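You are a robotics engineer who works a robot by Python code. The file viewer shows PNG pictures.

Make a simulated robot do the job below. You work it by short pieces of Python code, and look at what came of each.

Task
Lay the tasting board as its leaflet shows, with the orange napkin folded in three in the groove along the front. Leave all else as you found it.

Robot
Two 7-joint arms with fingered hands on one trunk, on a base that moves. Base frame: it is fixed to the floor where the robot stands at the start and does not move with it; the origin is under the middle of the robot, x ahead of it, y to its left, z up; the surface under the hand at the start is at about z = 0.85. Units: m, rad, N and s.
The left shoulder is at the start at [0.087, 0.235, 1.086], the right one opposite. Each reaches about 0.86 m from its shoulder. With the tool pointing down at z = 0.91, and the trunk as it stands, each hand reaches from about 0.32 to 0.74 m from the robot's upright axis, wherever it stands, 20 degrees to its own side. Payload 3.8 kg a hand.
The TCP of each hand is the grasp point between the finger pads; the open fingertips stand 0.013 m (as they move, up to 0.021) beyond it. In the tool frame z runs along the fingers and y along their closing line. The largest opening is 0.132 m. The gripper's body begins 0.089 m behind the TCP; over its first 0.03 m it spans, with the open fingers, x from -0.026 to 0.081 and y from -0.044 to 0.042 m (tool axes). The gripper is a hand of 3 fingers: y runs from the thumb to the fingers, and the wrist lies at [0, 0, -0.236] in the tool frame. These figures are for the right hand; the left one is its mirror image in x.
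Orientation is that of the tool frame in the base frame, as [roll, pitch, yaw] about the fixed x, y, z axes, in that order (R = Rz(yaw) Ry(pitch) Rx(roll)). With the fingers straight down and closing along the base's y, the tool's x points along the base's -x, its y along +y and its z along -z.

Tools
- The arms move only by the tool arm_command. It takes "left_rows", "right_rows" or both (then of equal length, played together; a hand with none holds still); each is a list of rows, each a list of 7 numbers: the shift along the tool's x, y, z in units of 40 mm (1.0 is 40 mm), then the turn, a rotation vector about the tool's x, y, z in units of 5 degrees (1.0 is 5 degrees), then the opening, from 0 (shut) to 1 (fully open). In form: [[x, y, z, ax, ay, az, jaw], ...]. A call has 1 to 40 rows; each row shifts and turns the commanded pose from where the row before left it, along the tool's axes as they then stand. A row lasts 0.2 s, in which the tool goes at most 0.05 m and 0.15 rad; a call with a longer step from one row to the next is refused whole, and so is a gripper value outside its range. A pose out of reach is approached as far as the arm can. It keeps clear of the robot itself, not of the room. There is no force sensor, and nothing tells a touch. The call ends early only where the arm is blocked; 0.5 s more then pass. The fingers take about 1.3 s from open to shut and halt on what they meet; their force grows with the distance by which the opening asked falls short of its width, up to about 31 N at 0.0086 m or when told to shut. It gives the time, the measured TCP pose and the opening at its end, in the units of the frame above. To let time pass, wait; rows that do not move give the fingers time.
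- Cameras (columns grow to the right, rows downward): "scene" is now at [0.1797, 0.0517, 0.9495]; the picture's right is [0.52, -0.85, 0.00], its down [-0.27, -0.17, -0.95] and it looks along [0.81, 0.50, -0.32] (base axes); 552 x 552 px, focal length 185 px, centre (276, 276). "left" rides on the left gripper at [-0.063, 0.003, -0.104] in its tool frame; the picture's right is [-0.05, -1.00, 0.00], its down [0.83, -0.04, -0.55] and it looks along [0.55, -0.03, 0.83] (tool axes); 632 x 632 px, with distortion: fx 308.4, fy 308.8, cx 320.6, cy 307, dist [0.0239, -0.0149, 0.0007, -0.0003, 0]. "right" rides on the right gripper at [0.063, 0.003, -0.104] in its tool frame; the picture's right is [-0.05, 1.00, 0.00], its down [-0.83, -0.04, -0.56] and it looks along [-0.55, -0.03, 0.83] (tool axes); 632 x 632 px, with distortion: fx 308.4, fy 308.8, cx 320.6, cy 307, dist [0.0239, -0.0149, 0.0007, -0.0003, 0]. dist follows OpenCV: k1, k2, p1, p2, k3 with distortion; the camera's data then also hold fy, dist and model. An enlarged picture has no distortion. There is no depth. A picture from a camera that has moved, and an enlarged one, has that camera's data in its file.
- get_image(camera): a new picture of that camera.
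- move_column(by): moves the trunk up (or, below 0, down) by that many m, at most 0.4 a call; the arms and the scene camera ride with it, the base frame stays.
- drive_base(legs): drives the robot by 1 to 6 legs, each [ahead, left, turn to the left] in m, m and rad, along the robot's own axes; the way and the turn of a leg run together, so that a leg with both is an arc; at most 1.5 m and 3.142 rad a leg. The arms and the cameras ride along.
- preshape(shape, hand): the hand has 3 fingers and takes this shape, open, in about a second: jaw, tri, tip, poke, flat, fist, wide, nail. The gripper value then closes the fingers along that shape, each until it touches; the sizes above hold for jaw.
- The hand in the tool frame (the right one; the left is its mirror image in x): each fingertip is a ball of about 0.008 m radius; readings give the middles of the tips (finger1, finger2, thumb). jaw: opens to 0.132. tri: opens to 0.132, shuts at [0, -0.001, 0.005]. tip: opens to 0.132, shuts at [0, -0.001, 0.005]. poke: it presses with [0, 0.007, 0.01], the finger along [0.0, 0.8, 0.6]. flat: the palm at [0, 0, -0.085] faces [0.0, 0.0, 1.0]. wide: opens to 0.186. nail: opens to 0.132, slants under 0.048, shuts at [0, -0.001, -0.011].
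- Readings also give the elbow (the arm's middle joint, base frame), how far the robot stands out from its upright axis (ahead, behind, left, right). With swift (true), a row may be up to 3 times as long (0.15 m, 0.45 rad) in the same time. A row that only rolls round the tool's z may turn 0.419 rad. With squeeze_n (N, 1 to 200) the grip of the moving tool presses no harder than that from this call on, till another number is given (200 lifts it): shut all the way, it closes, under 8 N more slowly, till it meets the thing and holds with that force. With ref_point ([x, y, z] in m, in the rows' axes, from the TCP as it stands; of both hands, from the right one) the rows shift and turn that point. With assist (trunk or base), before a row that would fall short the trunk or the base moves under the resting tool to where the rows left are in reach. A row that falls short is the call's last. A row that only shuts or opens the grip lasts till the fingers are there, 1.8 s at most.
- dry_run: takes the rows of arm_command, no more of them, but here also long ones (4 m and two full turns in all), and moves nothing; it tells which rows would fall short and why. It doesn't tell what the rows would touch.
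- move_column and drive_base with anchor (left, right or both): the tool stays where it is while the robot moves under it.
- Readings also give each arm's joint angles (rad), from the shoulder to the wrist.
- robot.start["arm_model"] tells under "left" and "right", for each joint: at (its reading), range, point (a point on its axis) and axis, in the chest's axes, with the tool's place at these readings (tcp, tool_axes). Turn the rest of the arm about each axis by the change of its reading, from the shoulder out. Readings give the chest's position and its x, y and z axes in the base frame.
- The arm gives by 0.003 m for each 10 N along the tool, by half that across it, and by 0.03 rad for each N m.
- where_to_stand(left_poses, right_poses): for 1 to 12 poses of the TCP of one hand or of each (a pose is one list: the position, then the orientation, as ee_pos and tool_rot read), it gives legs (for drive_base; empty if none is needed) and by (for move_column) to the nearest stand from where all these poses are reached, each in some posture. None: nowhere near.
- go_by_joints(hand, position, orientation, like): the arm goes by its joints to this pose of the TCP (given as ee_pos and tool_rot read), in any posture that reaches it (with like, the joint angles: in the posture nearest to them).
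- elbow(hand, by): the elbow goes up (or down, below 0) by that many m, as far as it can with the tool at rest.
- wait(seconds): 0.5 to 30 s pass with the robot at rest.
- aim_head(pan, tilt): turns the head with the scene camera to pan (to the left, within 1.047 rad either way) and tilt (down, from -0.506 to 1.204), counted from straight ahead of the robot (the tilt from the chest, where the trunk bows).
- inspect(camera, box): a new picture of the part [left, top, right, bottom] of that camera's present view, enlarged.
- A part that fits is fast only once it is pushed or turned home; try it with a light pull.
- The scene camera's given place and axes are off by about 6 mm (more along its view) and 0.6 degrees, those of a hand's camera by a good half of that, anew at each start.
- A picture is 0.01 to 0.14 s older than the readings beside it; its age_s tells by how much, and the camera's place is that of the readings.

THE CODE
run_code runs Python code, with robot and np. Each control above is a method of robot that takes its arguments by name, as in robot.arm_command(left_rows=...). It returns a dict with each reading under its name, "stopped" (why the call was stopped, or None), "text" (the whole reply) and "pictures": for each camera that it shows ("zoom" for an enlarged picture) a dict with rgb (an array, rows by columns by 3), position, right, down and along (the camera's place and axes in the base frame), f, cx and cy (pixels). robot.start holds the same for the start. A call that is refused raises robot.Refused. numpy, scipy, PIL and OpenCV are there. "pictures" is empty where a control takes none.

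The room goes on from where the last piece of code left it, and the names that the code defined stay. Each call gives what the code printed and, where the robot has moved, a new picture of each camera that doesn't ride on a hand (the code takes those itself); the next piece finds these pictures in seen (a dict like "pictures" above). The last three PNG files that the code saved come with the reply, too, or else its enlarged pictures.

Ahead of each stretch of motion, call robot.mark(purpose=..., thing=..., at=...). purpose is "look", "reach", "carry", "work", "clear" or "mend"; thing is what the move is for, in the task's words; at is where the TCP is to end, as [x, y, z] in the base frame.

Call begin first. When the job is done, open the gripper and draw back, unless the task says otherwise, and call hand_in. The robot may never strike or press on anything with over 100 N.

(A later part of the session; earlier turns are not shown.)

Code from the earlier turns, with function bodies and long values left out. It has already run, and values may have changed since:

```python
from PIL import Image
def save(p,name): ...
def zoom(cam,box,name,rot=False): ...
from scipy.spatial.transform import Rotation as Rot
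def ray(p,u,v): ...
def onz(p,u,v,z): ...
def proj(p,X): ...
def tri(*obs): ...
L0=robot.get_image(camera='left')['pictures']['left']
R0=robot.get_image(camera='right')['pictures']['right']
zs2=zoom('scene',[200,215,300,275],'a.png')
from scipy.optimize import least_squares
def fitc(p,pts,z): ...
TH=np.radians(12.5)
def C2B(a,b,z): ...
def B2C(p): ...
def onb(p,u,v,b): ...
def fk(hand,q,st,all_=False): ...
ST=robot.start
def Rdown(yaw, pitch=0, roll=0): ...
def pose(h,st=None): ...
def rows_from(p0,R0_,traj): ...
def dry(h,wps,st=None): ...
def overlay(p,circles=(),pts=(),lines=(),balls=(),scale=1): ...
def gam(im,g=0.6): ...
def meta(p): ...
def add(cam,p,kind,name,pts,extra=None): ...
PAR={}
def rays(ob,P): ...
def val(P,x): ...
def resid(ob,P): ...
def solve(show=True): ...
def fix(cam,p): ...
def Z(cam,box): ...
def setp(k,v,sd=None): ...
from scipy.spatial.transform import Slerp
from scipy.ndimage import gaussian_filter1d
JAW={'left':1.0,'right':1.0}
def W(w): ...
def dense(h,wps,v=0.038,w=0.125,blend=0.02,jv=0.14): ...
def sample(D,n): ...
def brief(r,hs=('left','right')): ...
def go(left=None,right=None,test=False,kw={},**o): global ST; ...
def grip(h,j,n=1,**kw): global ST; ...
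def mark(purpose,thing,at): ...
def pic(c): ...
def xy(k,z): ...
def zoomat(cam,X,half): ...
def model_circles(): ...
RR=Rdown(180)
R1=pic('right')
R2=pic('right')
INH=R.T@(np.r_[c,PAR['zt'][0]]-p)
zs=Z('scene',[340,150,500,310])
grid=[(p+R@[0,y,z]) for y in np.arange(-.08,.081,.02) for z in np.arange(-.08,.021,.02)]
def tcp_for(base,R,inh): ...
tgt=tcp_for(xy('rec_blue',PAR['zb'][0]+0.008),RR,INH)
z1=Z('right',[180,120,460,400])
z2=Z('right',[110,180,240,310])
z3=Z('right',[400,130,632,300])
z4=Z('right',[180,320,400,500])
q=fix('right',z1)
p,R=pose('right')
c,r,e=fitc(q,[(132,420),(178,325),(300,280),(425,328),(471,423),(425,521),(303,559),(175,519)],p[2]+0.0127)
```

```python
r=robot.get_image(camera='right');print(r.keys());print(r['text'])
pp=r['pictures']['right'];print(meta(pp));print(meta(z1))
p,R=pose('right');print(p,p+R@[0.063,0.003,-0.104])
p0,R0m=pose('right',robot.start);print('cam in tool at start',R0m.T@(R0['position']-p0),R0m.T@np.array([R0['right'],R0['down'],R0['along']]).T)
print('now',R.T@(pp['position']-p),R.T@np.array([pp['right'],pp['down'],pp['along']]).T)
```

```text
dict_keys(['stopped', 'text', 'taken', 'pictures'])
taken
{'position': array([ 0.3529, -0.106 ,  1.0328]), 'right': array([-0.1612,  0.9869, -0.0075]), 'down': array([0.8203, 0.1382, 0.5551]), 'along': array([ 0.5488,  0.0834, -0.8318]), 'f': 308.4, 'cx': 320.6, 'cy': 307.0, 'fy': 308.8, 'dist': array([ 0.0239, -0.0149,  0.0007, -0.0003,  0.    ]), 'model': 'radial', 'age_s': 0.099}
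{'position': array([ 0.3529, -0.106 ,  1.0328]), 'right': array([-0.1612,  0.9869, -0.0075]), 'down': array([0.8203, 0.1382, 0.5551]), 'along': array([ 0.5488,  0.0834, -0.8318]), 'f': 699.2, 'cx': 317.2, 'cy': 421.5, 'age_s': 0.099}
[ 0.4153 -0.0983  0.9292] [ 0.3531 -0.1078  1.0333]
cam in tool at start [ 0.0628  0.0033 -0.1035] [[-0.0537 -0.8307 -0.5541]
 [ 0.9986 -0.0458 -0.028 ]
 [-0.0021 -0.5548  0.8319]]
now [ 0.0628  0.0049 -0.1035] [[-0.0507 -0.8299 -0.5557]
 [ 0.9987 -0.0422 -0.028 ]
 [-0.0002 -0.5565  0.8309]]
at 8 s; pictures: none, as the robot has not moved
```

```python
CAMT={'right':(np.array([0.063,0.003,-0.104]),None),'left':(np.array([-0.063,0.003,-0.104]),None)}
for h,pp in (('right',R0),('left',L0)):
    p0,R0m=pose(h,robot.start);CAMT[h]=(R0m.T@(pp['position']-p0),R0m.T@np.array([pp['right'],pp['down'],pp['along']]).T)
def tcp_of(h,pp):
    M=np.array([pp['right'],pp['down'],pp['along']]).T;R=M@CAMT[h][1].T;U,_,Vt=np.linalg.svd(R);R=U@Vt
    return np.array(pp['position'])-R@CAMT[h][0],R
for pp in (R1,R2,z1): 
    p,R=tcp_of('right',pp);print(p,(Rot.from_euler('z',-TH)*Rot.from_matrix(R)).as_euler('xyz',degrees=True))
def fit_r(q,pts,r,z0):
    z=z0
    for _ in range(5):
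        c,rr,e=fitc(q,pts,z);z=q['position'][2]-(q['position'][2]-z)*r/rr
    return np.r_[c,z],e
def fit_z(q,pts,r,z,c0):
    X=np.array([onz(q,u,v,z) for u,v in pts])[:,:2]
    s=least_squares(lambda c:np.linalg.norm(X-c,axis=1)-r,c0[:2]);return np.r_[s.x,z],np.abs(s.fun).max()
q=fix('right',z1);p,R=tcp_of('right',z1)
rim,e=fit_r(q,[(132,420),(178,325),(300,280),(425,328),(471,423),(425,521),(303,559),(175,519)],0.0259,0.94);print(rim,e,R.T@(rim-p))
base=rim+R[:,2]*0.0585;print('base',base)
print('base seen',fit_z(q,[(300,170),(250,183),(352,183),(222,210),(382,210)],0.0259,base[2],base))
print('rec',fit_z(q,[(190,240),(203,205),(225,178),(262,160),(300,153),(340,160),(378,178),(405,205),(416,240)],0.027,PAR['zb'][0],base))
Image.fromarray(overlay(dict(q,rgb=gam(q['rgb'],.5)),[(base,0.0259)],scale=2)[200:700,300:900]).save('a.png')
print('depth',fit_r(fix('right',z2),[(168,240),(185,315),(235,385),(320,432),(400,441),(465,420)],0.0197,0.865),fit_r(fix('right',z2),[(114,280),(135,200),(245,148),(370,182),(455,265),(487,370),(450,455),(360,490),(250,467),(160,390)],0.0197,0.875))
```

```text
[0.4701 0.0272 0.9641] [-179.9731   -0.153   179.9462]
[0.4901 0.0294 0.8966] [ 179.883     0.3251 -179.6109]
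[ 0.4151 -0.0967  0.9293] [-179.4521   -0.0126  179.8537]
[ 0.4148 -0.0958  0.9434] 0.0007480755496854057 [ 0.0002  0.0008 -0.0141]
base [ 0.4149 -0.0964  0.8849]
base seen (array([ 0.4155, -0.0969,  0.8849]), np.float64(0.0009415164367691554))
rec (array([ 0.4145, -0.0971,  0.8751]), np.float64(0.0006353335554212594))
depth (array([ 0.4319, -0.1723,  0.8631]), np.float64(0.0002696477100917402)) (array([ 0.43  , -0.1706,  0.878 ]), np.float64(0.0003568526803043315))
at 8 s; pictures: a.png
```

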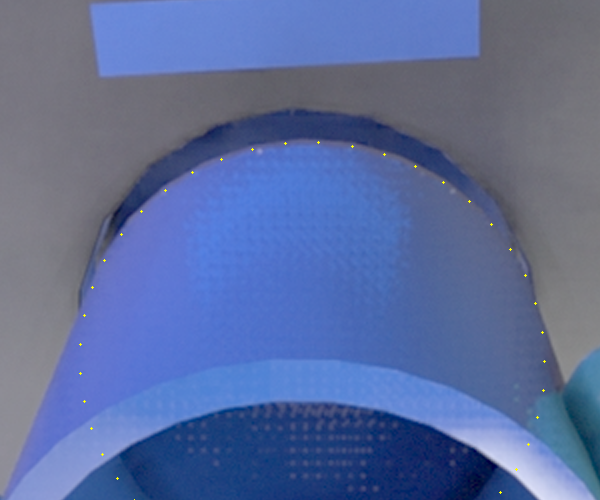

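```python
def rel(h,*ds,j=None):
    p,R=pose(h);return [(p+np.array(d),R,j) for d in ds]
go(right=rel('right',[-0.0005,-0.0005,-0.006],[-0.0005,-0.0005,-0.0225]),v=0.008,blend=0.003)
z1=Z('right',[180,120,460,400]);save(z1,'a.png');print(tcp_of('right',z1)[0]);print(ST['right_fingertips'])
```

```text
right B [ 0.4146 -0.0972  0.9082] C [ 0.3837 -0.1846  0.9082] rpy [-179.5    0.1  179.7] w 0.0441 q [ 1.96  1.04 -1.18  2.1   1.73 -1.64 -0.28] elb [ 0.275 -0.463  1.126]
t 9.2 stopped None chest [0.0402, -0.0003, 1.0767]
[ 0.4143 -0.0987  0.9083]
[[0.0119, 0.0306, 0.0048], [-0.0118, 0.0293, 0.0045], [0.0001, -0.0307, 0.0038]]
at 9 s; pictures: scene, a.png
```

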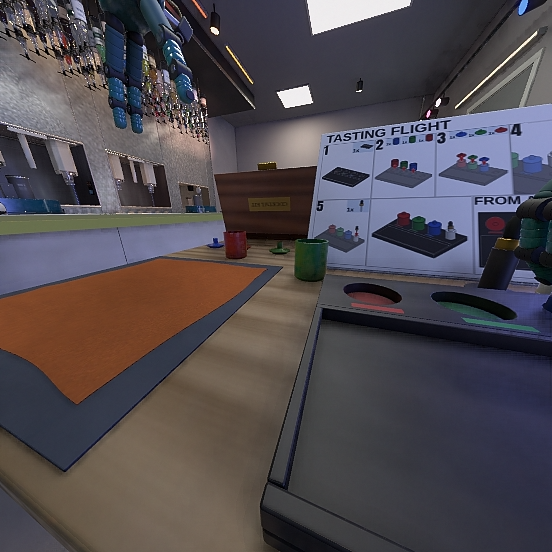

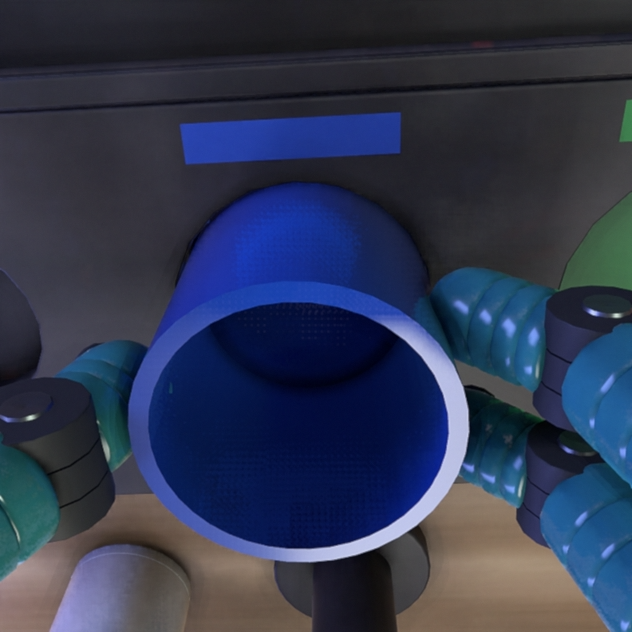

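```python
def opento(h,w,n=1):
    return grip(h,W(w),n=n)
p,R=pose('right')
mark('clear','blue cup',p+[0,0,0.045])
opento('right',0.066)
RG=Rdown(135)
mark('reach','green cup',xy('cup_green',0.898))
go(right=[(p+[0,0,0.05],R,W(0.07)),(C2B(0.42,-0.06,0.975),Rdown(160),W(0.075)),(xy('cup_green',0.945),RG,W(0.075))],blend=0.018)
R3=pic('right');Image.fromarray(overlay(fix('right',R3),model_circles())).save('a.png')
z1=zoomat('right',xy('cup_green',0.90),95);Image.fromarray(overlay(fix('right',z1),model_circles())).save('b.png')
z2=zoomat('right',xy('rec_blue',0.90),70);Image.fromarray(gam(z2['rgb'])).save('c.png')
print(tcp_of('right',R3)[0])
```

```text
right B [ 0.4147 -0.0985  0.9068] C [ 0.3836 -0.1859  0.9068] rpy [-179.6   -0.1  179.7] w 0.0653 q [ 1.95  1.04 -1.18  2.1   1.73 -1.63 -0.27] elb [ 0.272 -0.465  1.122]
t 10.3 stopped None chest [0.0406, -0.0003, 1.0766]
[[0.0121, 0.0405, 0.0057], [-0.0116, 0.042, 0.0051], [-0.0002, -0.0416, 0.0048]]
right B [0.4546 0.1556 0.9462] C [0.4775 0.0535 0.9462] rpy [179.9   0.2 134.9] w 0.0742 q [ 2.26  0.27 -1.29  1.21  1.75 -1.64  0.44] elb [ 0.349 -0.216  1.153]
t 12.9 stopped None chest [0.0405, -0.0008, 1.0796]
[0.4548 0.1568 0.9466]
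at 13 s; pictures: scene, a.png, b.png, c.png
```

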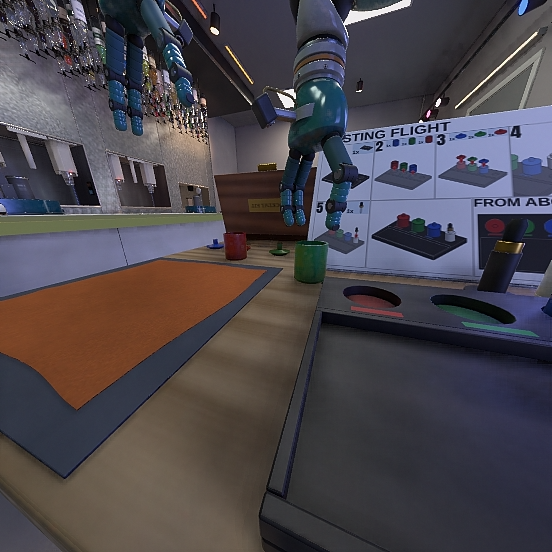

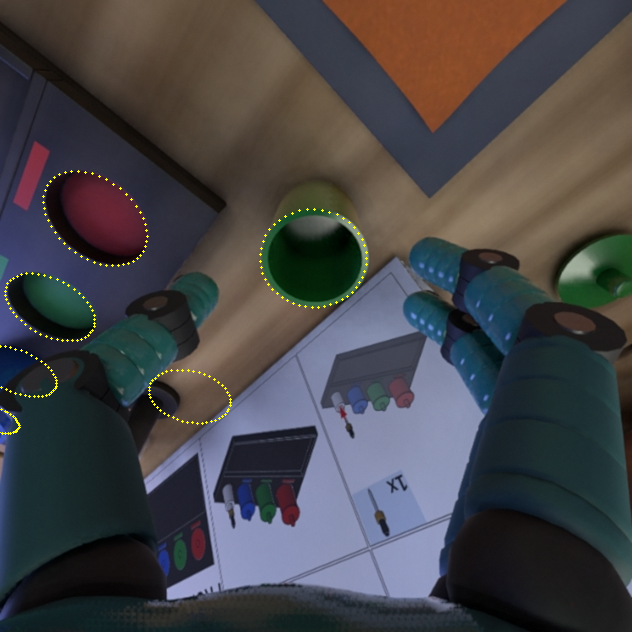

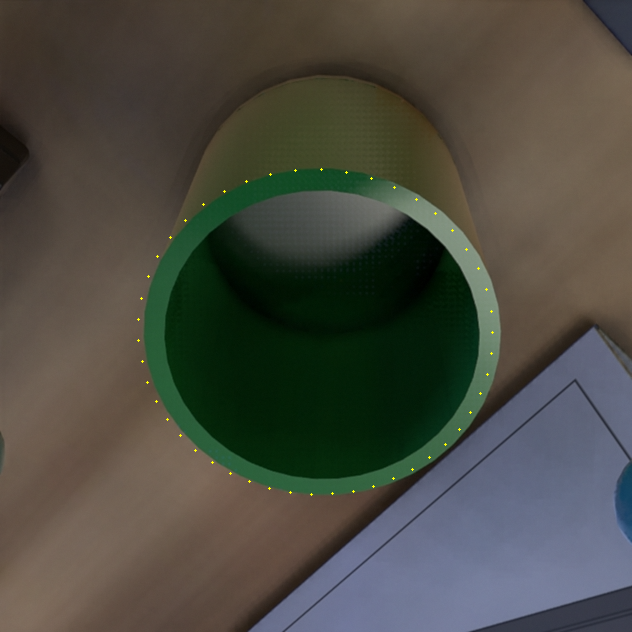

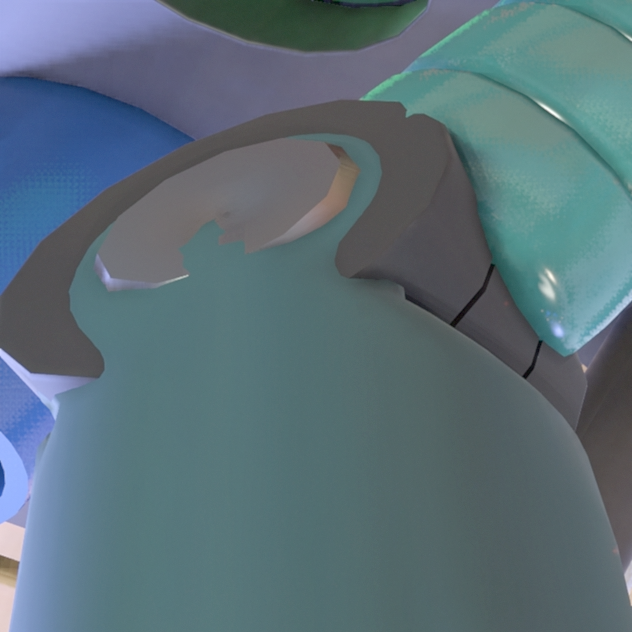

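```python
r=robot.dry_run(right_rows=[[0,0,0,0,0,0,0.5]]);print({k:v for k,v in r.items() if k!='pictures'})
r=robot.dry_run(right_rows=[[25,0,0,0,0,0,0.5]]);print(r['text'])
r=robot.dry_run(right_rows=[[0,25,0,0,0,0,0.5]]);print(r['text'])
r=robot.dry_run(right_rows=[[0,0,25,0,0,0,0.5]]);print(r['text'])
p,R=pose('right');print([p+R@np.array(t) for t in ST['right_fingertips']]);print(R.T)
```

```text
{'stopped': None, 'text': 'every row is in reach\nright fingertips at the last pose, as now bent (base frame): [[0.471, 0.199, 0.941], [0.491, 0.187, 0.941], [0.432, 0.116, 0.941]]', 'every row is in reach': '', 'right fingertips at the last pose, as now bent (base frame)': [[0.471, 0.199, 0.941], [0.491, 0.187, 0.941], [0.432, 0.116, 0.941]]}
right hand would fall short: row 1 (row 1: the arm would meet the other arm; short by 0.686 m and 0.0 rad; no clear posture reaches the last pose from here; it does with the base 0.0 m ahead and 0.6 to the left; with assist the robot looks for a place from which the rows are in reach)
right fingertips at the last pose, as now bent (base frame): [[-0.375, 0.734, 0.941], [-0.354, 0.721, 0.941], [-0.413, 0.65, 0.942]]
right hand would fall short: row 1 (row 1: the arm is stretched; short by 0.918 m and 0.0 rad; no clear posture reaches the last pose from here; with assist the robot looks for a place from which the rows are in reach)
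right fingertips at the last pose, as now bent (base frame): [[1.005, 1.045, 0.945], [1.025, 1.032, 0.945], [0.966, 0.961, 0.945]]
right hand would fall short: row 1 (row 1: the arm is stretched; short by 0.588 m and 0.0 rad; no clear posture reaches the last pose from here; with assist the robot looks for a place from which the rows are in reach)
right fingertips at the last pose, as now bent (base frame): [[0.472, 0.203, -0.059], [0.493, 0.191, -0.059], [0.434, 0.12, -0.059]]
[array([0.4684, 0.2006, 0.941 ]), array([0.489 , 0.1869, 0.9417]), array([0.4302, 0.1176, 0.9428])]
[[-0.8427  0.5384 -0.003 ]
 [ 0.5384  0.8427  0.0016]
 [ 0.0034 -0.0003 -1.    ]]
at 13 s; pictures: scene
```

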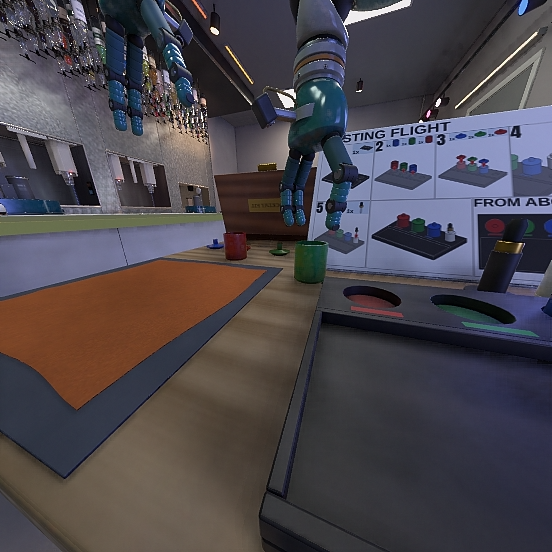

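```python
CMD={}
def sync(h):
    def tips(s):
        r=robot.dry_run(**{h+'_rows':[[*s,0,0,0,float(JAW[h])]]})
        return np.array([v for k,v in r.items() if 'fingertips at' in k][0])
    t0=tips([0,0,0]);M=np.stack([(tips(list(map(float,e*50)))-t0).mean(0)/2 for e in np.eye(3)],1)
    U,_,Vt=np.linalg.svd(M);R=U@Vt
    CMD[h]=((t0-np.array(ST[h+'_fingertips'])@R.T).mean(0),R)
    print(h,'cmd',CMD[h][0],(Rot.from_euler('z',-TH)*Rot.from_matrix(R)).as_euler('xyz',degrees=True))
sync('right');sync('left')
def dense(h,wps,v=0.038,w=0.125,blend=0.02,jv=0.14):
    p0,R0_=CMD[h];pts=[(p0,R0_,JAW[h])]
    for x in wps:
        p,R,j=(list(x)+[None,None])[:3]
        pts.append((np.array(p,float),pts[-1][1] if R is None else R,pts[-1][2] if j is None else j))
    T=[0]
    for A,B in zip(pts,pts[1:]):
        T.append(T[-1]+max(np.linalg.norm(B[0]-A[0])/v,Rot.from_matrix(A[1].T@B[1]).magnitude()/w,abs(B[2]-A[2])/jv,1e-3))
    T=np.array(T);dt=0.02;sg=max(blend/v,0.03);pad=2.5*sg
    t=np.arange(-pad,T[-1]+pad+dt,dt);tc=np.clip(t,0,T[-1])
    Pp=np.stack([np.interp(tc,T,[x[0][i] for x in pts]) for i in range(3)],1)
    J=np.interp(tc,T,[x[2] for x in pts])
    Q=Slerp(T,Rot.from_matrix([x[1] for x in pts]))(tc).as_quat()
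    for i in range(1,len(Q)):
        if Q[i]@Q[i-1]<0: Q[i]*=-1
    g=lambda A:gaussian_filter1d(A,sg/dt,axis=0,mode='nearest',truncate=2.4)
    return t-t[0],g(Pp),g(Q),g(J),pts[-1]
def go(left=None,right=None,test=False,kw={},**o):
    global ST
    D={h:dense(h,x,**o) for h,x in (('left',left),('right',right)) if x is not None}
    n=int(np.ceil(max(d[0][-1] for d in D.values())))
    rows={h+'_rows':rows_from(*CMD[h],sample(d,n)) for h,d in D.items()}
    if test:
        print(n,'rows',robot.dry_run(**rows)['text']);return
    assert n<=40,n
    r=robot.arm_command(**rows,**kw);ST=r
    for h in D: JAW[h]=D[h][4][2];CMD[h]=D[h][4][:2]
    brief(r,list(D))
    for h in D: print(' off',h,pose(h)[0]-CMD[h][0])
    if r['stopped'] or 'short' in r['text']:
        print(r['text'])
        for h in D: sync(h)
    return r
def rel(h,*ds,j=None):
    p,R=CMD[h];return [(p+np.array(d),R,j) for d in ds]
add('right',z1,'circ','cup_green',[(145,330),(195,217),(322,169),(450,218),(501,330),(450,447),(322,495),(195,447)],('rc','zc'))
add('right',R3,'pt','mat_fr',[(431,197)],'zm');add('right',R3,'pt','nap_fr',[(433.5,132)])
solve(['cup_g','cam_r'])
go(right=[(xy('cup_green',0.935),RG,W(0.072)),(xy('cup_green',0.898),RG,W(0.070))],v=0.022,blend=0.01)
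grip('right',0.0,squeeze_n=10)
z1=Z('right',[180,120,460,400]);Image.fromarray(overlay(fix('right',z1),model_circles())).save('a.png');print(tcp_of('right',z1)[0])
```

```text
Traceback (most recent call last):
  File "code21", line 11, in <module>
    sync('right');sync('left')
    ~~~~^^^^^^^^^
  File "code21", line 7, in sync
    t0=tips([0,0,0]);M=np.stack([(tips(list(map(float,e*50)))-t0).mean(0)/2 for e in np.eye(3)],1)
                                  ~~~~^^^^^^^^^^^^^^^^^^^^^^^
  File "code21", line 5, in tips
    r=robot.dry_run(**{h+'_rows':[[*s,0,0,0,float(JAW[h])]]})
Refused: 50.0 is not a number from -37.5 to 37.5
at 13 s; pictures: scene
```

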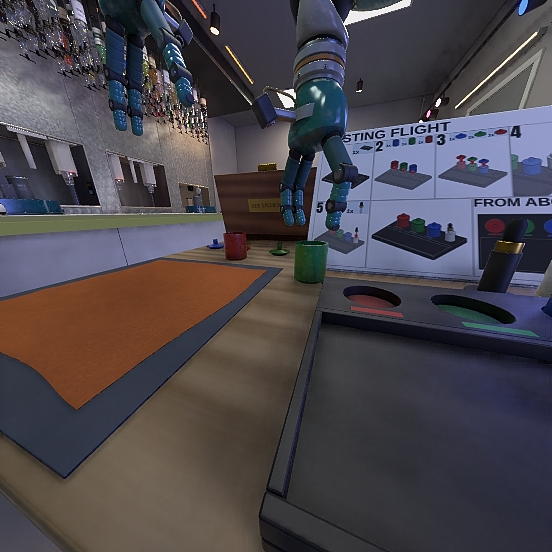

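```python
def sync(h):
    def tips(s):
        r=robot.dry_run(**{h+'_rows':[[*s,0,0,0,float(JAW[h])]]})
        return np.array([v for k,v in r.items() if 'fingertips at' in k][0])
    t0=tips([0,0,0]);M=np.stack([(tips(list(map(float,e*25)))-t0).mean(0) for e in np.eye(3)],1)
    U,_,Vt=np.linalg.svd(M);R=U@Vt
    CMD[h]=((t0-np.array(ST[h+'_fingertips'])@R.T).mean(0),R)
    print(h,'cmd',CMD[h][0],(Rot.from_euler('z',-TH)*Rot.from_matrix(R)).as_euler('xyz',degrees=True))
sync('right');sync('left')
def dense(h,wps,v=0.038,w=0.125,blend=0.02,jv=0.14):
    p0,R0_=CMD[h];pts=[(p0,R0_,JAW[h])]
    for x in wps:
        p,R,j=(list(x)+[None,None])[:3]
        pts.append((np.array(p,float),pts[-1][1] if R is None else R,pts[-1][2] if j is None else j))
    T=[0]
    for A,B in zip(pts,pts[1:]):
        T.append(T[-1]+max(np.linalg.norm(B[0]-A[0])/v,Rot.from_matrix(A[1].T@B[1]).magnitude()/w,abs(B[2]-A[2])/jv,1e-3))
    T=np.array(T);dt=0.02;sg=max(blend/v,0.03);pad=2.5*sg
    t=np.arange(-pad,T[-1]+pad+dt,dt);tc=np.clip(t,0,T[-1])
    Pp=np.stack([np.interp(tc,T,[x[0][i] for x in pts]) for i in range(3)],1)
    J=np.interp(tc,T,[x[2] for x in pts])
    Q=Slerp(T,Rot.from_matrix([x[1] for x in pts]))(tc).as_quat()
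    for i in range(1,len(Q)):
        if Q[i]@Q[i-1]<0: Q[i]*=-1
    g=lambda A:gaussian_filter1d(A,sg/dt,axis=0,mode='nearest',truncate=2.4)
    return t-t[0],g(Pp),g(Q),g(J),pts[-1]
def go(left=None,right=None,test=False,kw={},**o):
    global ST
    D={h:dense(h,x,**o) for h,x in (('left',left),('right',right)) if x is not None}
    n=int(np.ceil(max(d[0][-1] for d in D.values())))
    rows={h+'_rows':rows_from(*CMD[h],sample(d,n)) for h,d in D.items()}
    if test:
        print(n,'rows',robot.dry_run(**rows)['text']);return
    assert n<=40,n
    r=robot.arm_command(**rows,**kw);ST=r
    for h in D: JAW[h]=D[h][4][2];CMD[h]=D[h][4][:2]
    brief(r,list(D))
    for h in D: print(' off',h,pose(h)[0]-CMD[h][0])
    if r['stopped'] or 'short' in r['text']:
        print(r['text'])
        for h in D: sync(h)
    return r
def rel(h,*ds,j=None):
    p,R=CMD[h];return [(p+np.array(d),R,j) for d in ds]
add('right',z1,'circ','cup_green',[(145,330),(195,217),(322,169),(450,218),(501,330),(450,447),(322,495),(195,447)],('rc','zc'))
add('right',R3,'pt','mat_fr',[(431,197)],'zm');add('right',R3,'pt','nap_fr',[(433.5,132)])
solve(['cup_g','cam_r'])
go(right=[(xy('cup_green',0.935),RG,W(0.072)),(xy('cup_green',0.898),RG,W(0.070))],v=0.022,blend=0.01)
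grip('right',0.0,squeeze_n=10)
z1=Z('right',[180,120,460,400]);Image.fromarray(overlay(fix('right',z1),model_circles())).save('a.png');print(tcp_of('right',z1)[0])
```

```text
right cmd [0.4568 0.1545 0.9453] [179.763   -0.0304 135.2113]
left cmd [0.3648 0.3638 1.0907] [179.9427   0.0191 167.5382]
rms 0.5365617627147178
cam_right [ 0.0026  0.0005  0.0024  0.0053  0.0026 -0.0031] +- [0.3 0.5 0.9 0.9 1.  1.6]
cup_green [0.4581 0.1549] +- [0.4 0.3]
right B [0.4584 0.1547 0.8985] C [0.481  0.0518 0.8985] rpy [179.8   0.1 135.2] w 0.0701 q [ 2.21  0.26 -1.35  1.24  1.72 -1.56  0.44] elb [ 0.352 -0.218  1.135]
t 14.2 stopped None chest [0.0399, -0.001, 1.0779]
 off right [ 0.0003 -0.0002  0.0005]
right B [0.4586 0.1545 0.8983] C [0.4812 0.0516 0.8983] rpy [179.8   0.1 135.2] w 0.0446 q [ 2.2   0.26 -1.35  1.24  1.72 -1.56  0.44] elb [ 0.352 -0.218  1.135]
t 15.9 stopped None chest [0.0401, -0.0009, 1.0779]
[[0.0115, 0.0297, 0.0047], [-0.0124, 0.0307, 0.0053], [-0.0002, -0.0317, 0.0041]]
[0.4571 0.1556 0.8968]
at 16 s; pictures: scene, a.png
```

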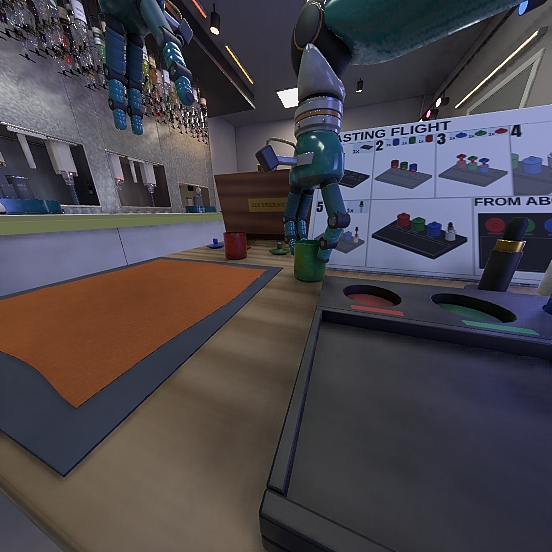

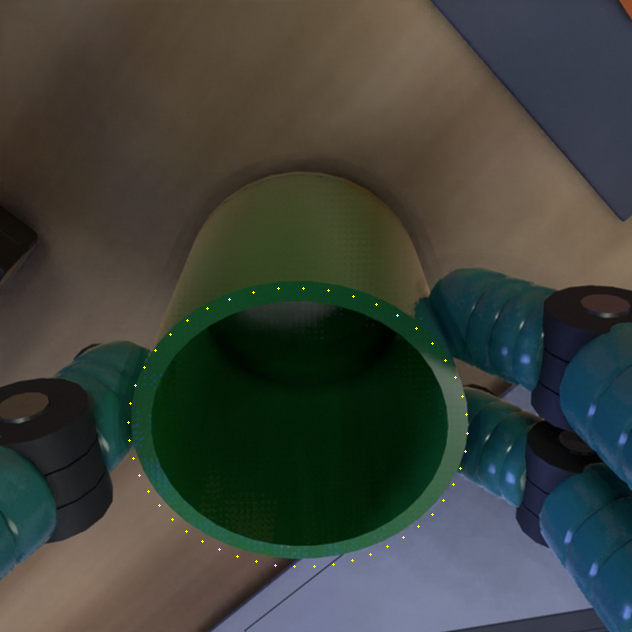

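```python
p,R=CMD['right']
tgt=xy('rec_green',0.930)
mark('carry','green cup',xy('rec_green',0.9075))
go(right=[(p+[0,0,0.05],RG),(tgt+[0,0,0.018],RG),(tgt,RG)],v=0.03,blend=0.012)
z1=Z('right',[180,120,460,400]);q=fix('right',z1)
Image.fromarray(overlay(dict(q,rgb=gam(q['rgb'],.6)),model_circles())).save('b.png')
save(pic('right'),'a.png');print(tcp_of('right',z1)[0])
```

```text
right B [ 0.3995 -0.0184  0.9302] C [ 0.386  -0.1044  0.9302] rpy [-180.    0.  135.] w 0.0442 q [ 2.12  0.83 -1.26  1.99  1.8  -1.59  0.64] elb [ 0.315 -0.396  1.152]
t 18.5 stopped None chest [0.0402, -0.0009, 1.0774]
 off right [0.0016 0.0011 0.0002]
[ 0.3975 -0.0183  0.9299]
at 19 s; pictures: scene, b.png, a.png
```

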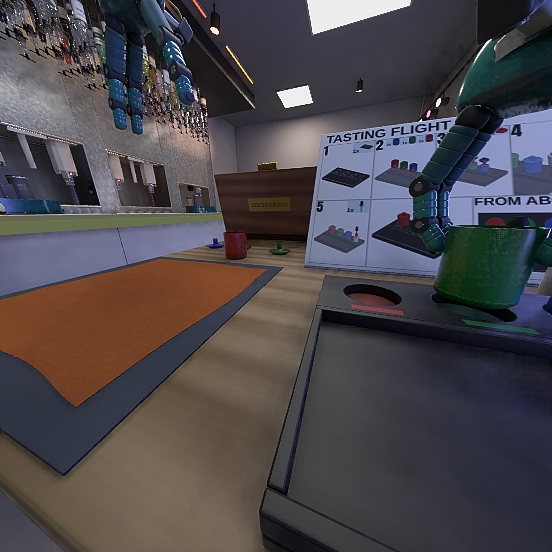

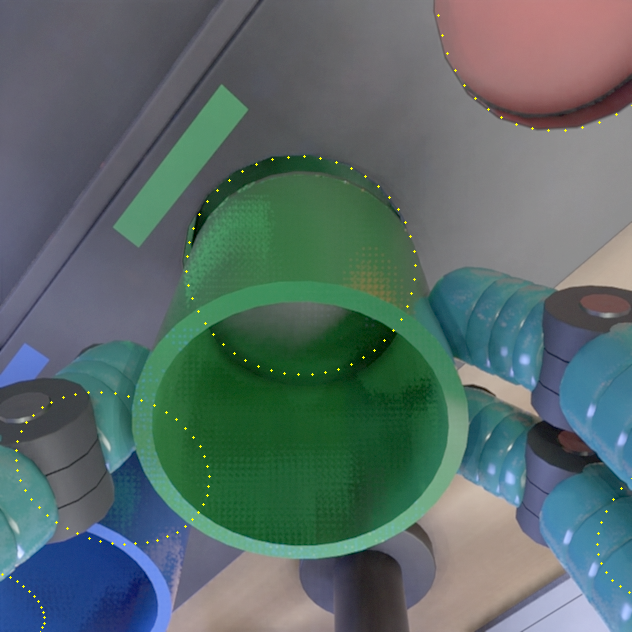

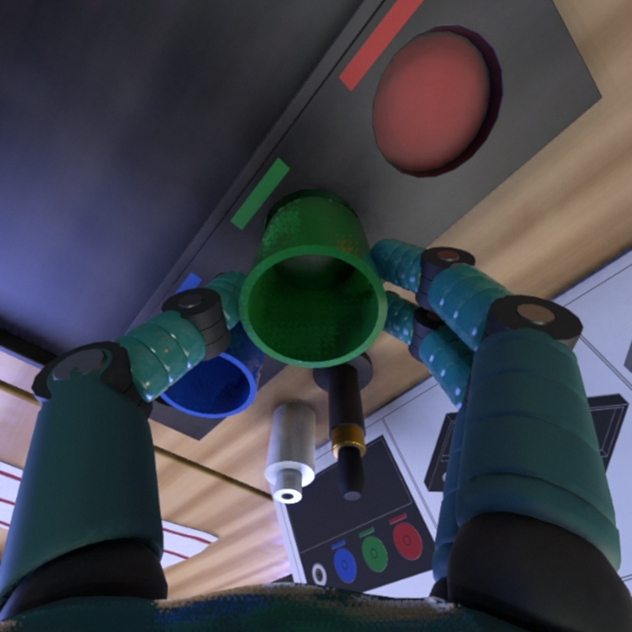

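```python
p,R=tcp_of('right',z1)
rim,e=fit_r(q,[(132,420),(178,326),(300,281),(423,328),(468,422),(423,520),(303,558),(176,518)],0.0259,0.94);base=rim+R[:,2]*0.0585
bs,_=fit_z(q,[(302,172),(250,186),(354,186),(220,212),(384,212)],0.0259,base[2],base)
rec,_=fit_z(q,[(188,242),(200,207),(225,179),(262,160),(300,155),(340,162),(377,182),(403,212)],0.027,PAR['zb'][0],base)
print(base,bs,rec,xy('rec_green',0))
d=(rec-(base+bs)/2);d[2]=0;print(d)
assert np.linalg.norm(d)<0.003
go(right=rel('right',d+[0,0,-0.005],d+[0,0,-0.023]),v=0.008,blend=0.003)
z1=Z('right',[180,120,460,400]);Image.fromarray(gam(z1['rgb'])).save('a.png');print(tcp_of('right',z1)[0])
```

```text
[ 0.3984 -0.0186  0.8841] [ 0.3987 -0.0193  0.8841] [ 0.3975 -0.0193  0.8743] [ 0.3979 -0.0195  0.    ]
[-0.0011 -0.0003  0.    ]
right B [ 0.396  -0.0189  0.9097] C [ 0.3825 -0.1042  0.9097] rpy [179.9   0.  135. ] w 0.0442 q [ 2.09  0.82 -1.28  2.02  1.75 -1.56  0.66] elb [ 0.315 -0.397  1.139]
t 19.7 stopped None chest [0.0398, -0.001, 1.0775]
 off right [-0.0008  0.001   0.0027]
[ 0.3952 -0.0187  0.9091]
at 20 s; pictures: scene, a.png
```

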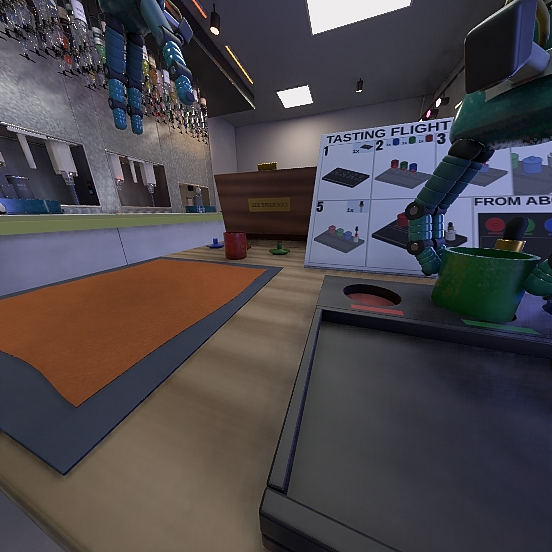

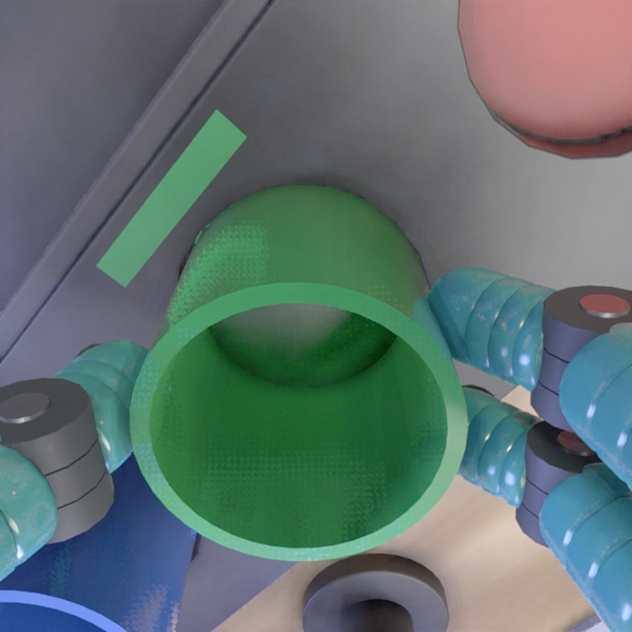

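```python
p,R=CMD['right']
mark('clear','green cup',C2B(0.42,-0.41,1.02))
opento('right',0.064)
RL=Rdown(305)
go(right=[(p+[0,0,0.065],R,W(0.066)),(C2B(0.39,-0.2,1.01),Rdown(160)),(C2B(0.42,-0.41,1.02),Rdown(180))],blend=0.02)
R4=pic('right');save(R4,'c.png')
mark('reach','red cup',xy('cup_red',0.898))
go(left=[(C2B(0.50,0.26,1.04),Rdown(240),W(0.1)),(xy('cup_red',0.965),RL,W(0.078))],w=0.14)
L1=pic('left');Image.fromarray(overlay(fix('left',L1),model_circles())).save('a.png')
z1=zoomat('left',xy('cup_red',0.90),95);Image.fromarray(overlay(fix('left',z1),model_circles())).save('b.png')
```

```text
right B [ 0.3966 -0.02    0.9069] C [ 0.3829 -0.1054  0.9069] rpy [-180.    0.  135.] w 0.0633 q [ 2.09  0.82 -1.29  2.02  1.75 -1.56  0.66] elb [ 0.318 -0.394  1.142]
t 20.9 stopped None chest [0.0404, -0.0001, 1.0776]
[[0.0117, 0.0389, 0.0051], [-0.012, 0.0398, 0.005], [0.0004, -0.0411, 0.0042]]
right B [ 0.5007 -0.3105  1.0198] C [ 0.4216 -0.4115  1.0198] rpy [179.6  -0.1 179.9] w 0.0647 q [ 1.94  1.45 -1.02  1.7   1.83 -1.88 -1.02] elb [ 0.166 -0.533  1.16 ]
t 24.0 stopped None chest [0.0395, -0.0002, 1.0779]
 off right [ 0.0019 -0.0011 -0.0002]
left B [0.5078 0.3626 0.964 ] C [0.5742 0.2441 0.964 ] rpy [179.7   0.2 -55.2] w 0.0784 q [ 1.79  1.54 -1.06  1.69 -1.37  1.74  1.44] elb [0.355 0.438 1.145]
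t 28.4 stopped None chest [0.039, 0.0006, 1.0814]
 off left [ 0.0013  0.0007 -0.001 ]
at 28 s; pictures: scene, c.png, a.png, b.png
```

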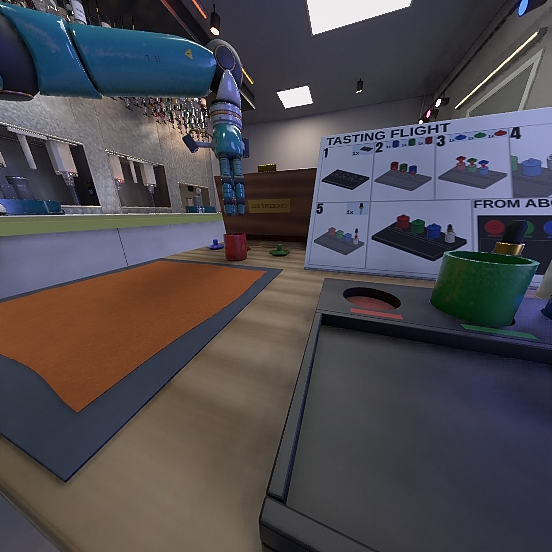

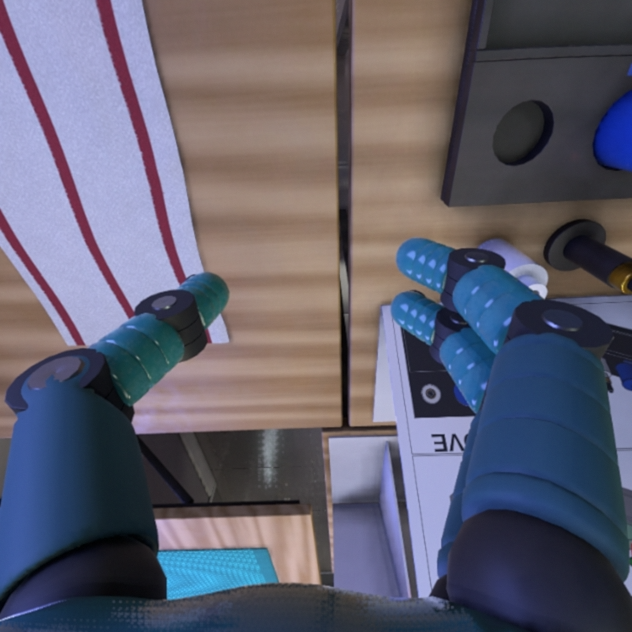

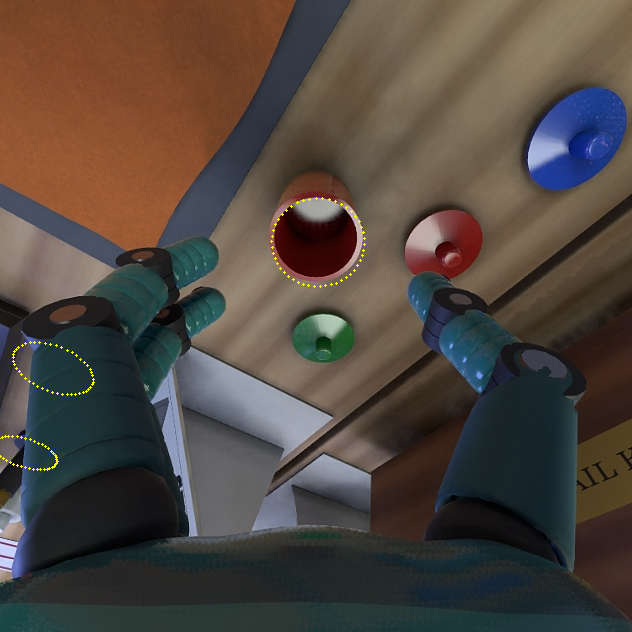

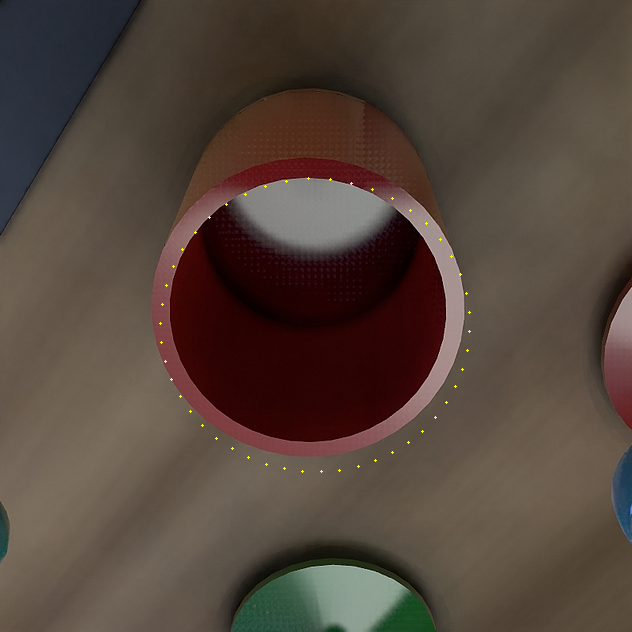

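```python
add('left',z1,'circ','cup_red',[(151,307),(195,203),(308,157),(420,203),(465,310),(420,413),(308,457),(195,412)],('rc','zc'))
add('left',z1,'circ','cup_red',[(315,89)],('rc','zt'))
zg=Z('left',[270,285,376,391]);zr=Z('left',[390,190,500,300]);zb_=Z('left',[512,78,632,198])
save(zg,'a.png');save(zr,'b.png');save(zb_,'c.png')
```

```text
at 28 s; pictures: a.png, b.png, c.png
```

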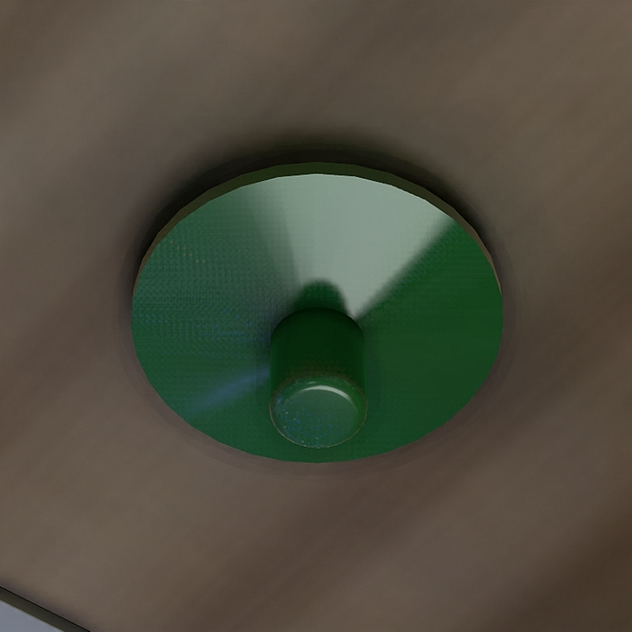

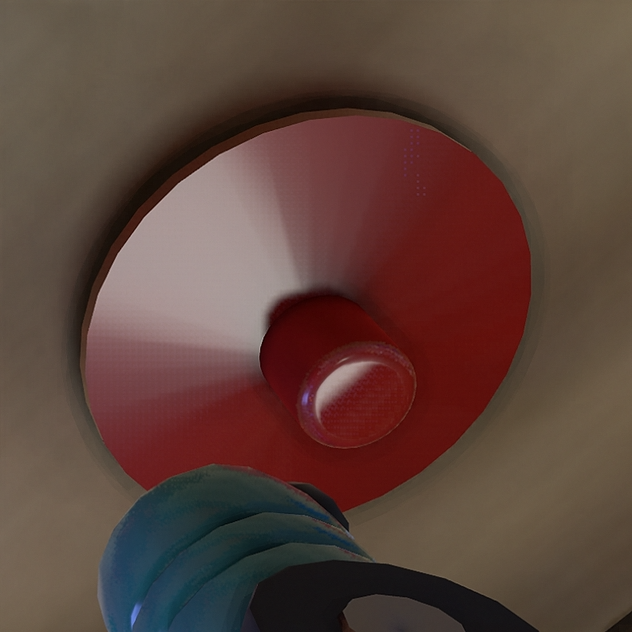

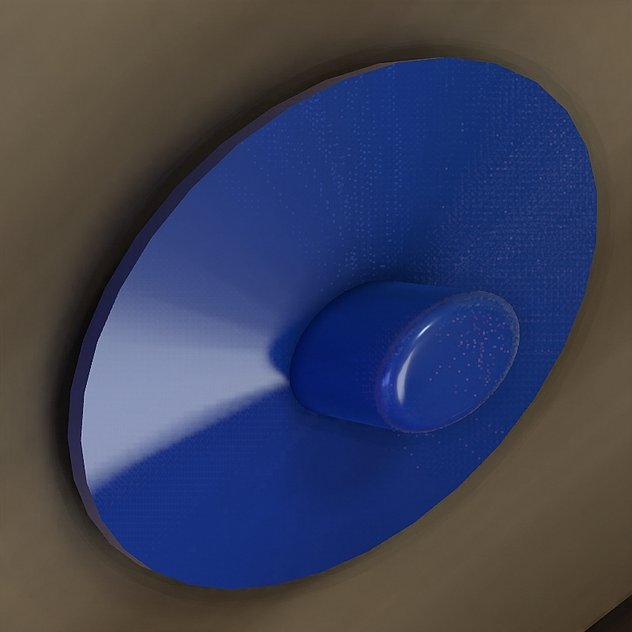

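```python
for k,v,s in (('lid_green',C2B(.665,.16,0)[:2],None),('lid_red',C2B(.67,.28,0)[:2],None),('lid_blue',C2B(.68,.39,0)[:2],None),('rl',.027,.003),('zl',.861,.005),('rk',.007,.003),('zk0',.865,.01),('zk1',.88,.01)): setp(k,v,s)
add('left',zg,'circ','lid_green',[(132,318),(185,217),(318,174),(450,217),(503,318),(448,421),(318,462),(187,420)],('rl','zl'))
add('left',zr,'circ','lid_red',[(86,370),(120,248),(220,152),(345,115),(470,150),(531,275),(490,410),(390,495),(120,465)],('rl','zl'))
add('left',zb_,'circ','lid_blue',[(81,440),(120,290),(230,155),(380,68),(470,58),(565,105),(597,210),(555,365),(430,505),(235,588),(115,545)],('rl','zl'))
add('left',zg,'circ','lid_green',[(270,345),(285,317),(318,307),(350,317),(364,345)],('rk','zk0'))
add('left',zr,'circ','lid_red',[(260,360),(280,315),(325,295),(355,303)],('rk','zk0'))
add('left',zb_,'circ','lid_blue',[(290,375),(320,315),(380,281),(305,408)],('rk','zk0'))
add('left',zg,'circ','lid_green',[(269,408),(318,448),(368,408)],('rk','zk1'))
add('left',zr,'circ','lid_red',[(417,385),(395,428),(345,448),(305,432)],('rk','zk1'))
add('left',zb_,'circ','lid_blue',[(520,332),(490,395),(420,432),(495,295)],('rk','zk1'))
add('scene',zs2,'side','lid_green',[(381,309),(499,309)],'rl');add('scene',zs2,'side','lid_green',[(426,285),(454,285)],'rk')
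add('scene',zs2,'circ','lid_green',[(440,319)],('rl','zl'));add('scene',zs2,'circ','lid_green',[(440,301)],('rk','zk0'));add('scene',zs2,'circ','lid_green',[(440,264)],('rk','zk1'))
add('scene',zs2,'side','lid_blue',[(36,280)],'rl');add('scene',zs2,'side','lid_blue',[(72,257),(99,257)],'rk');add('scene',zs2,'circ','lid_blue',[(85,239)],('rk','zk1'))
add('scene',zs2,'side','lid_red',[(281,289)],'rl')
solve(['cam','lid','cup_r','rl','zl','rk','zk','zt','zc','zb'])
for k in('lid_red','lid_green','lid_blue','cup_red'): print(k,B2C(xy(k,0)))
go(left=[(xy('cup_red',0.935),RL,W(0.072)),(xy('cup_red',0.898),RL,W(0.070))],v=0.025,blend=0.012)
grip('left',0.0,squeeze_n=10)
z1=Z('left',[180,120,460,400]);Image.fromarray(overlay(fix('left',z1),model_circles())).save('a.png');print(tcp_of('left',z1)[0])
```

```text
rms 0.5458560828240162
cam_left [ 0.0007  0.0006 -0.0063 -0.0019  0.0072  0.0018] +- [0.6 0.6 0.9 2.3 2.2 1.6]
cam_right [ 0.0027  0.0002  0.0018  0.0053  0.002  -0.0037] +- [0.3 0.5 0.8 0.9 1.  1.6]
cam_scene [ 0.0014 -0.0063 -0.0032 -0.0137 -0.0027  0.0066] +- [0.8 1.2 0.6 2.5 1.8 2.5]
zt [0.852] +- [1.]
zb [0.8745] +- [0.9]
zc [0.9106] +- [0.9]
cup_red [0.5038 0.3625] +- [0.4 0.4]
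zbs [0.9055] +- [1.]
zbn [0.9203] +- [1.]
zcol [0.9227] +- [1.]
lid_green [0.5946 0.2945] +- [0.6 0.4]
lid_red [0.5836 0.4179] +- [0.5 0.3]
lid_blue [0.5728 0.5131] +- [0.5 0.5]
rl [0.028] +- [0.1]
zl [0.8596] +- [1.]
rk [0.0069] +- [0.1]
zk0 [0.8636] +- [1.1]
zk1 [0.8785] +- [1.]
lid_red [0.6602 0.2817 0.    ]
lid_green [0.6443 0.1588 0.    ]
lid_blue [0.6703 0.377  0.    ]
cup_red [0.5704 0.2449 0.    ]
left B [0.5036 0.3623 0.8986] C [0.5701 0.2447 0.8986] rpy [179.8   0.2 -55.4] w 0.0707 q [ 1.71  1.56 -1.15  1.76 -1.41  1.57  1.44] elb [0.352 0.448 1.132]
t 29.9 stopped None chest [0.0395, -0.0011, 1.081]
 off left [-0.0002 -0.0002  0.0006]
left B [0.5036 0.3624 0.8987] C [0.5701 0.2448 0.8987] rpy [179.8   0.1 -55.4] w 0.0439 q [ 1.71  1.56 -1.15  1.76 -1.41  1.57  1.44] elb [0.352 0.448 1.132]
t 31.4 stopped None chest [0.0396, -0.001, 1.081]
[[-0.0116, 0.0301, 0.0062], [0.0123, 0.0311, 0.0067], [0.0001, -0.0312, 0.0034]]
[0.5022 0.3626 0.8969]
at 31 s; pictures: scene, a.png
```

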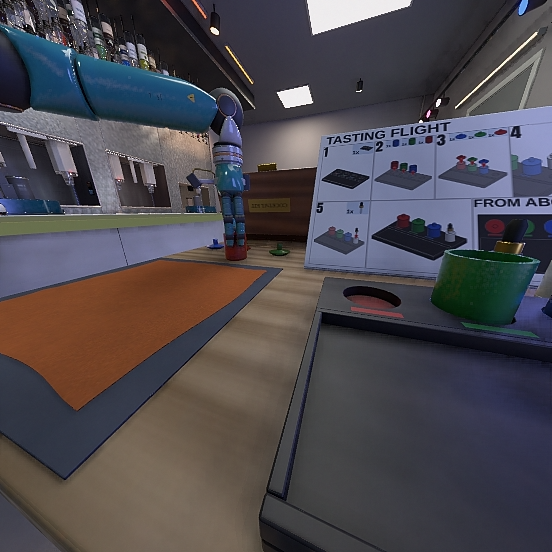

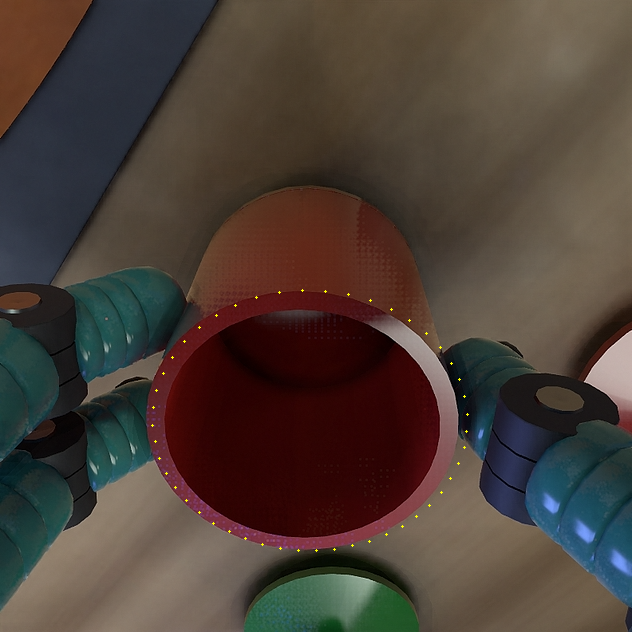

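```python
p,R=CMD['left']
tgt=xy('rec_red',0.930)
mark('carry','red cup',xy('rec_red',0.9075))
go(left=[(p+[0,0,0.045],RL),(C2B(0.46,0.14,0.952),RL),(tgt+[0,0,0.018],RL),(tgt,RL)],v=0.034,blend=0.014)
z1=Z('left',[180,120,460,400]);q=fix('left',z1)
Image.fromarray(overlay(dict(q,rgb=gam(q['rgb'],.6)),model_circles())).save('b.png')
save(pic('left'),'a.png');print(tcp_of('left',z1)[0])
```

```text
left B [0.3798 0.0577 0.9307] C [ 0.3833 -0.0259  0.9307] rpy [179.9   0.2 -55.4] w 0.0432 q [ 2.06  0.94 -1.17  2.13 -1.34  1.64  2.49] elb [0.453 0.264 1.139]
t 34.5 stopped None chest [0.0402, -0.0001, 1.0762]
 off left [-0.0001 -0.0007  0.0007]
[0.3789 0.0561 0.9307]
at 35 s; pictures: scene, b.png, a.png
```

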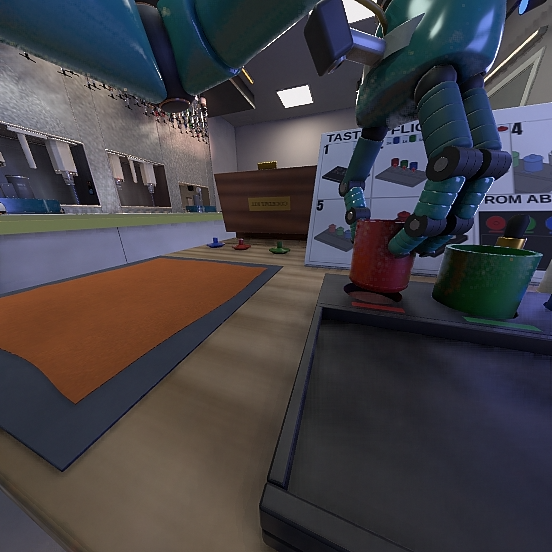

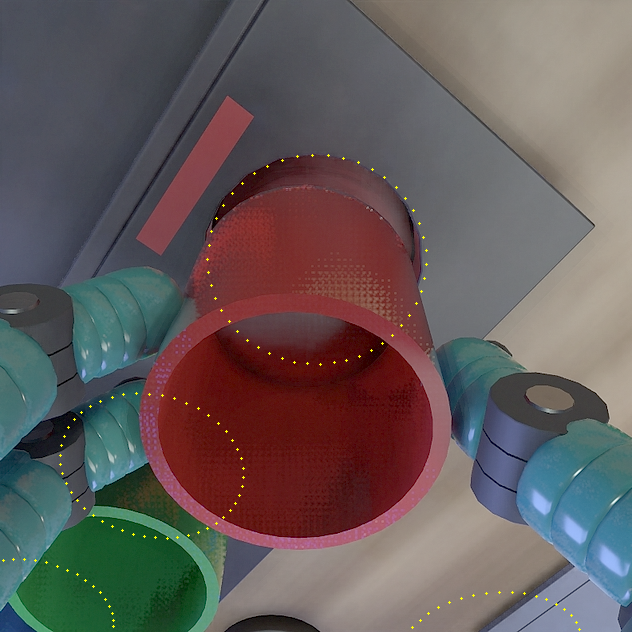

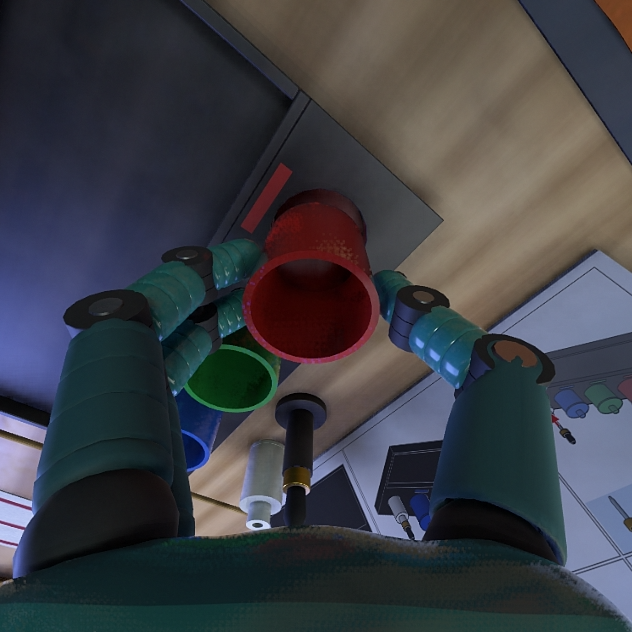

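```python
p,R=tcp_of('left',z1)
rim,e=fit_r(q,[(140,423),(184,334),(296,293),(408,335),(451,423),(407,513),(296,549),(185,512)],0.0259,0.94);base=rim+R[:,2]*0.0585
bs,_=fit_z(q,[(305,186),(255,196),(357,199),(218,224),(390,224)],0.0259,base[2],base)
recpts=[(207,235),(222,200),(250,172),(280,159),(315,155),(355,164),(390,187),(414,222),(422,262)]
rec,e2=fit_z(q,recpts,0.027,PAR['zb'][0],base)
print(rim,e,base,bs,rec,e2,xy('rec_red',0))
d=(rec-(base+bs)/2);d[2]=0;print(d)
Image.fromarray(overlay(dict(q,rgb=gam(q['rgb'],.6)),[(bs,0.0259),(rec,0.027)],scale=2)[200:700,300:950]).save('a.png')
zs=Z('scene',[330,235,430,335]);Image.fromarray(gam(zs['rgb'])).save('b.png')
```

```text
[0.3798 0.0537 0.9435] 0.00027643587716433965 [0.3796 0.0536 0.885 ] [0.3803 0.0542 0.885 ] [0.3793 0.0575 0.8745] 0.00025320690297717455 [0.3799 0.0584 0.    ]
[-0.0007  0.0036  0.    ]
at 35 s; pictures: a.png, b.png
```

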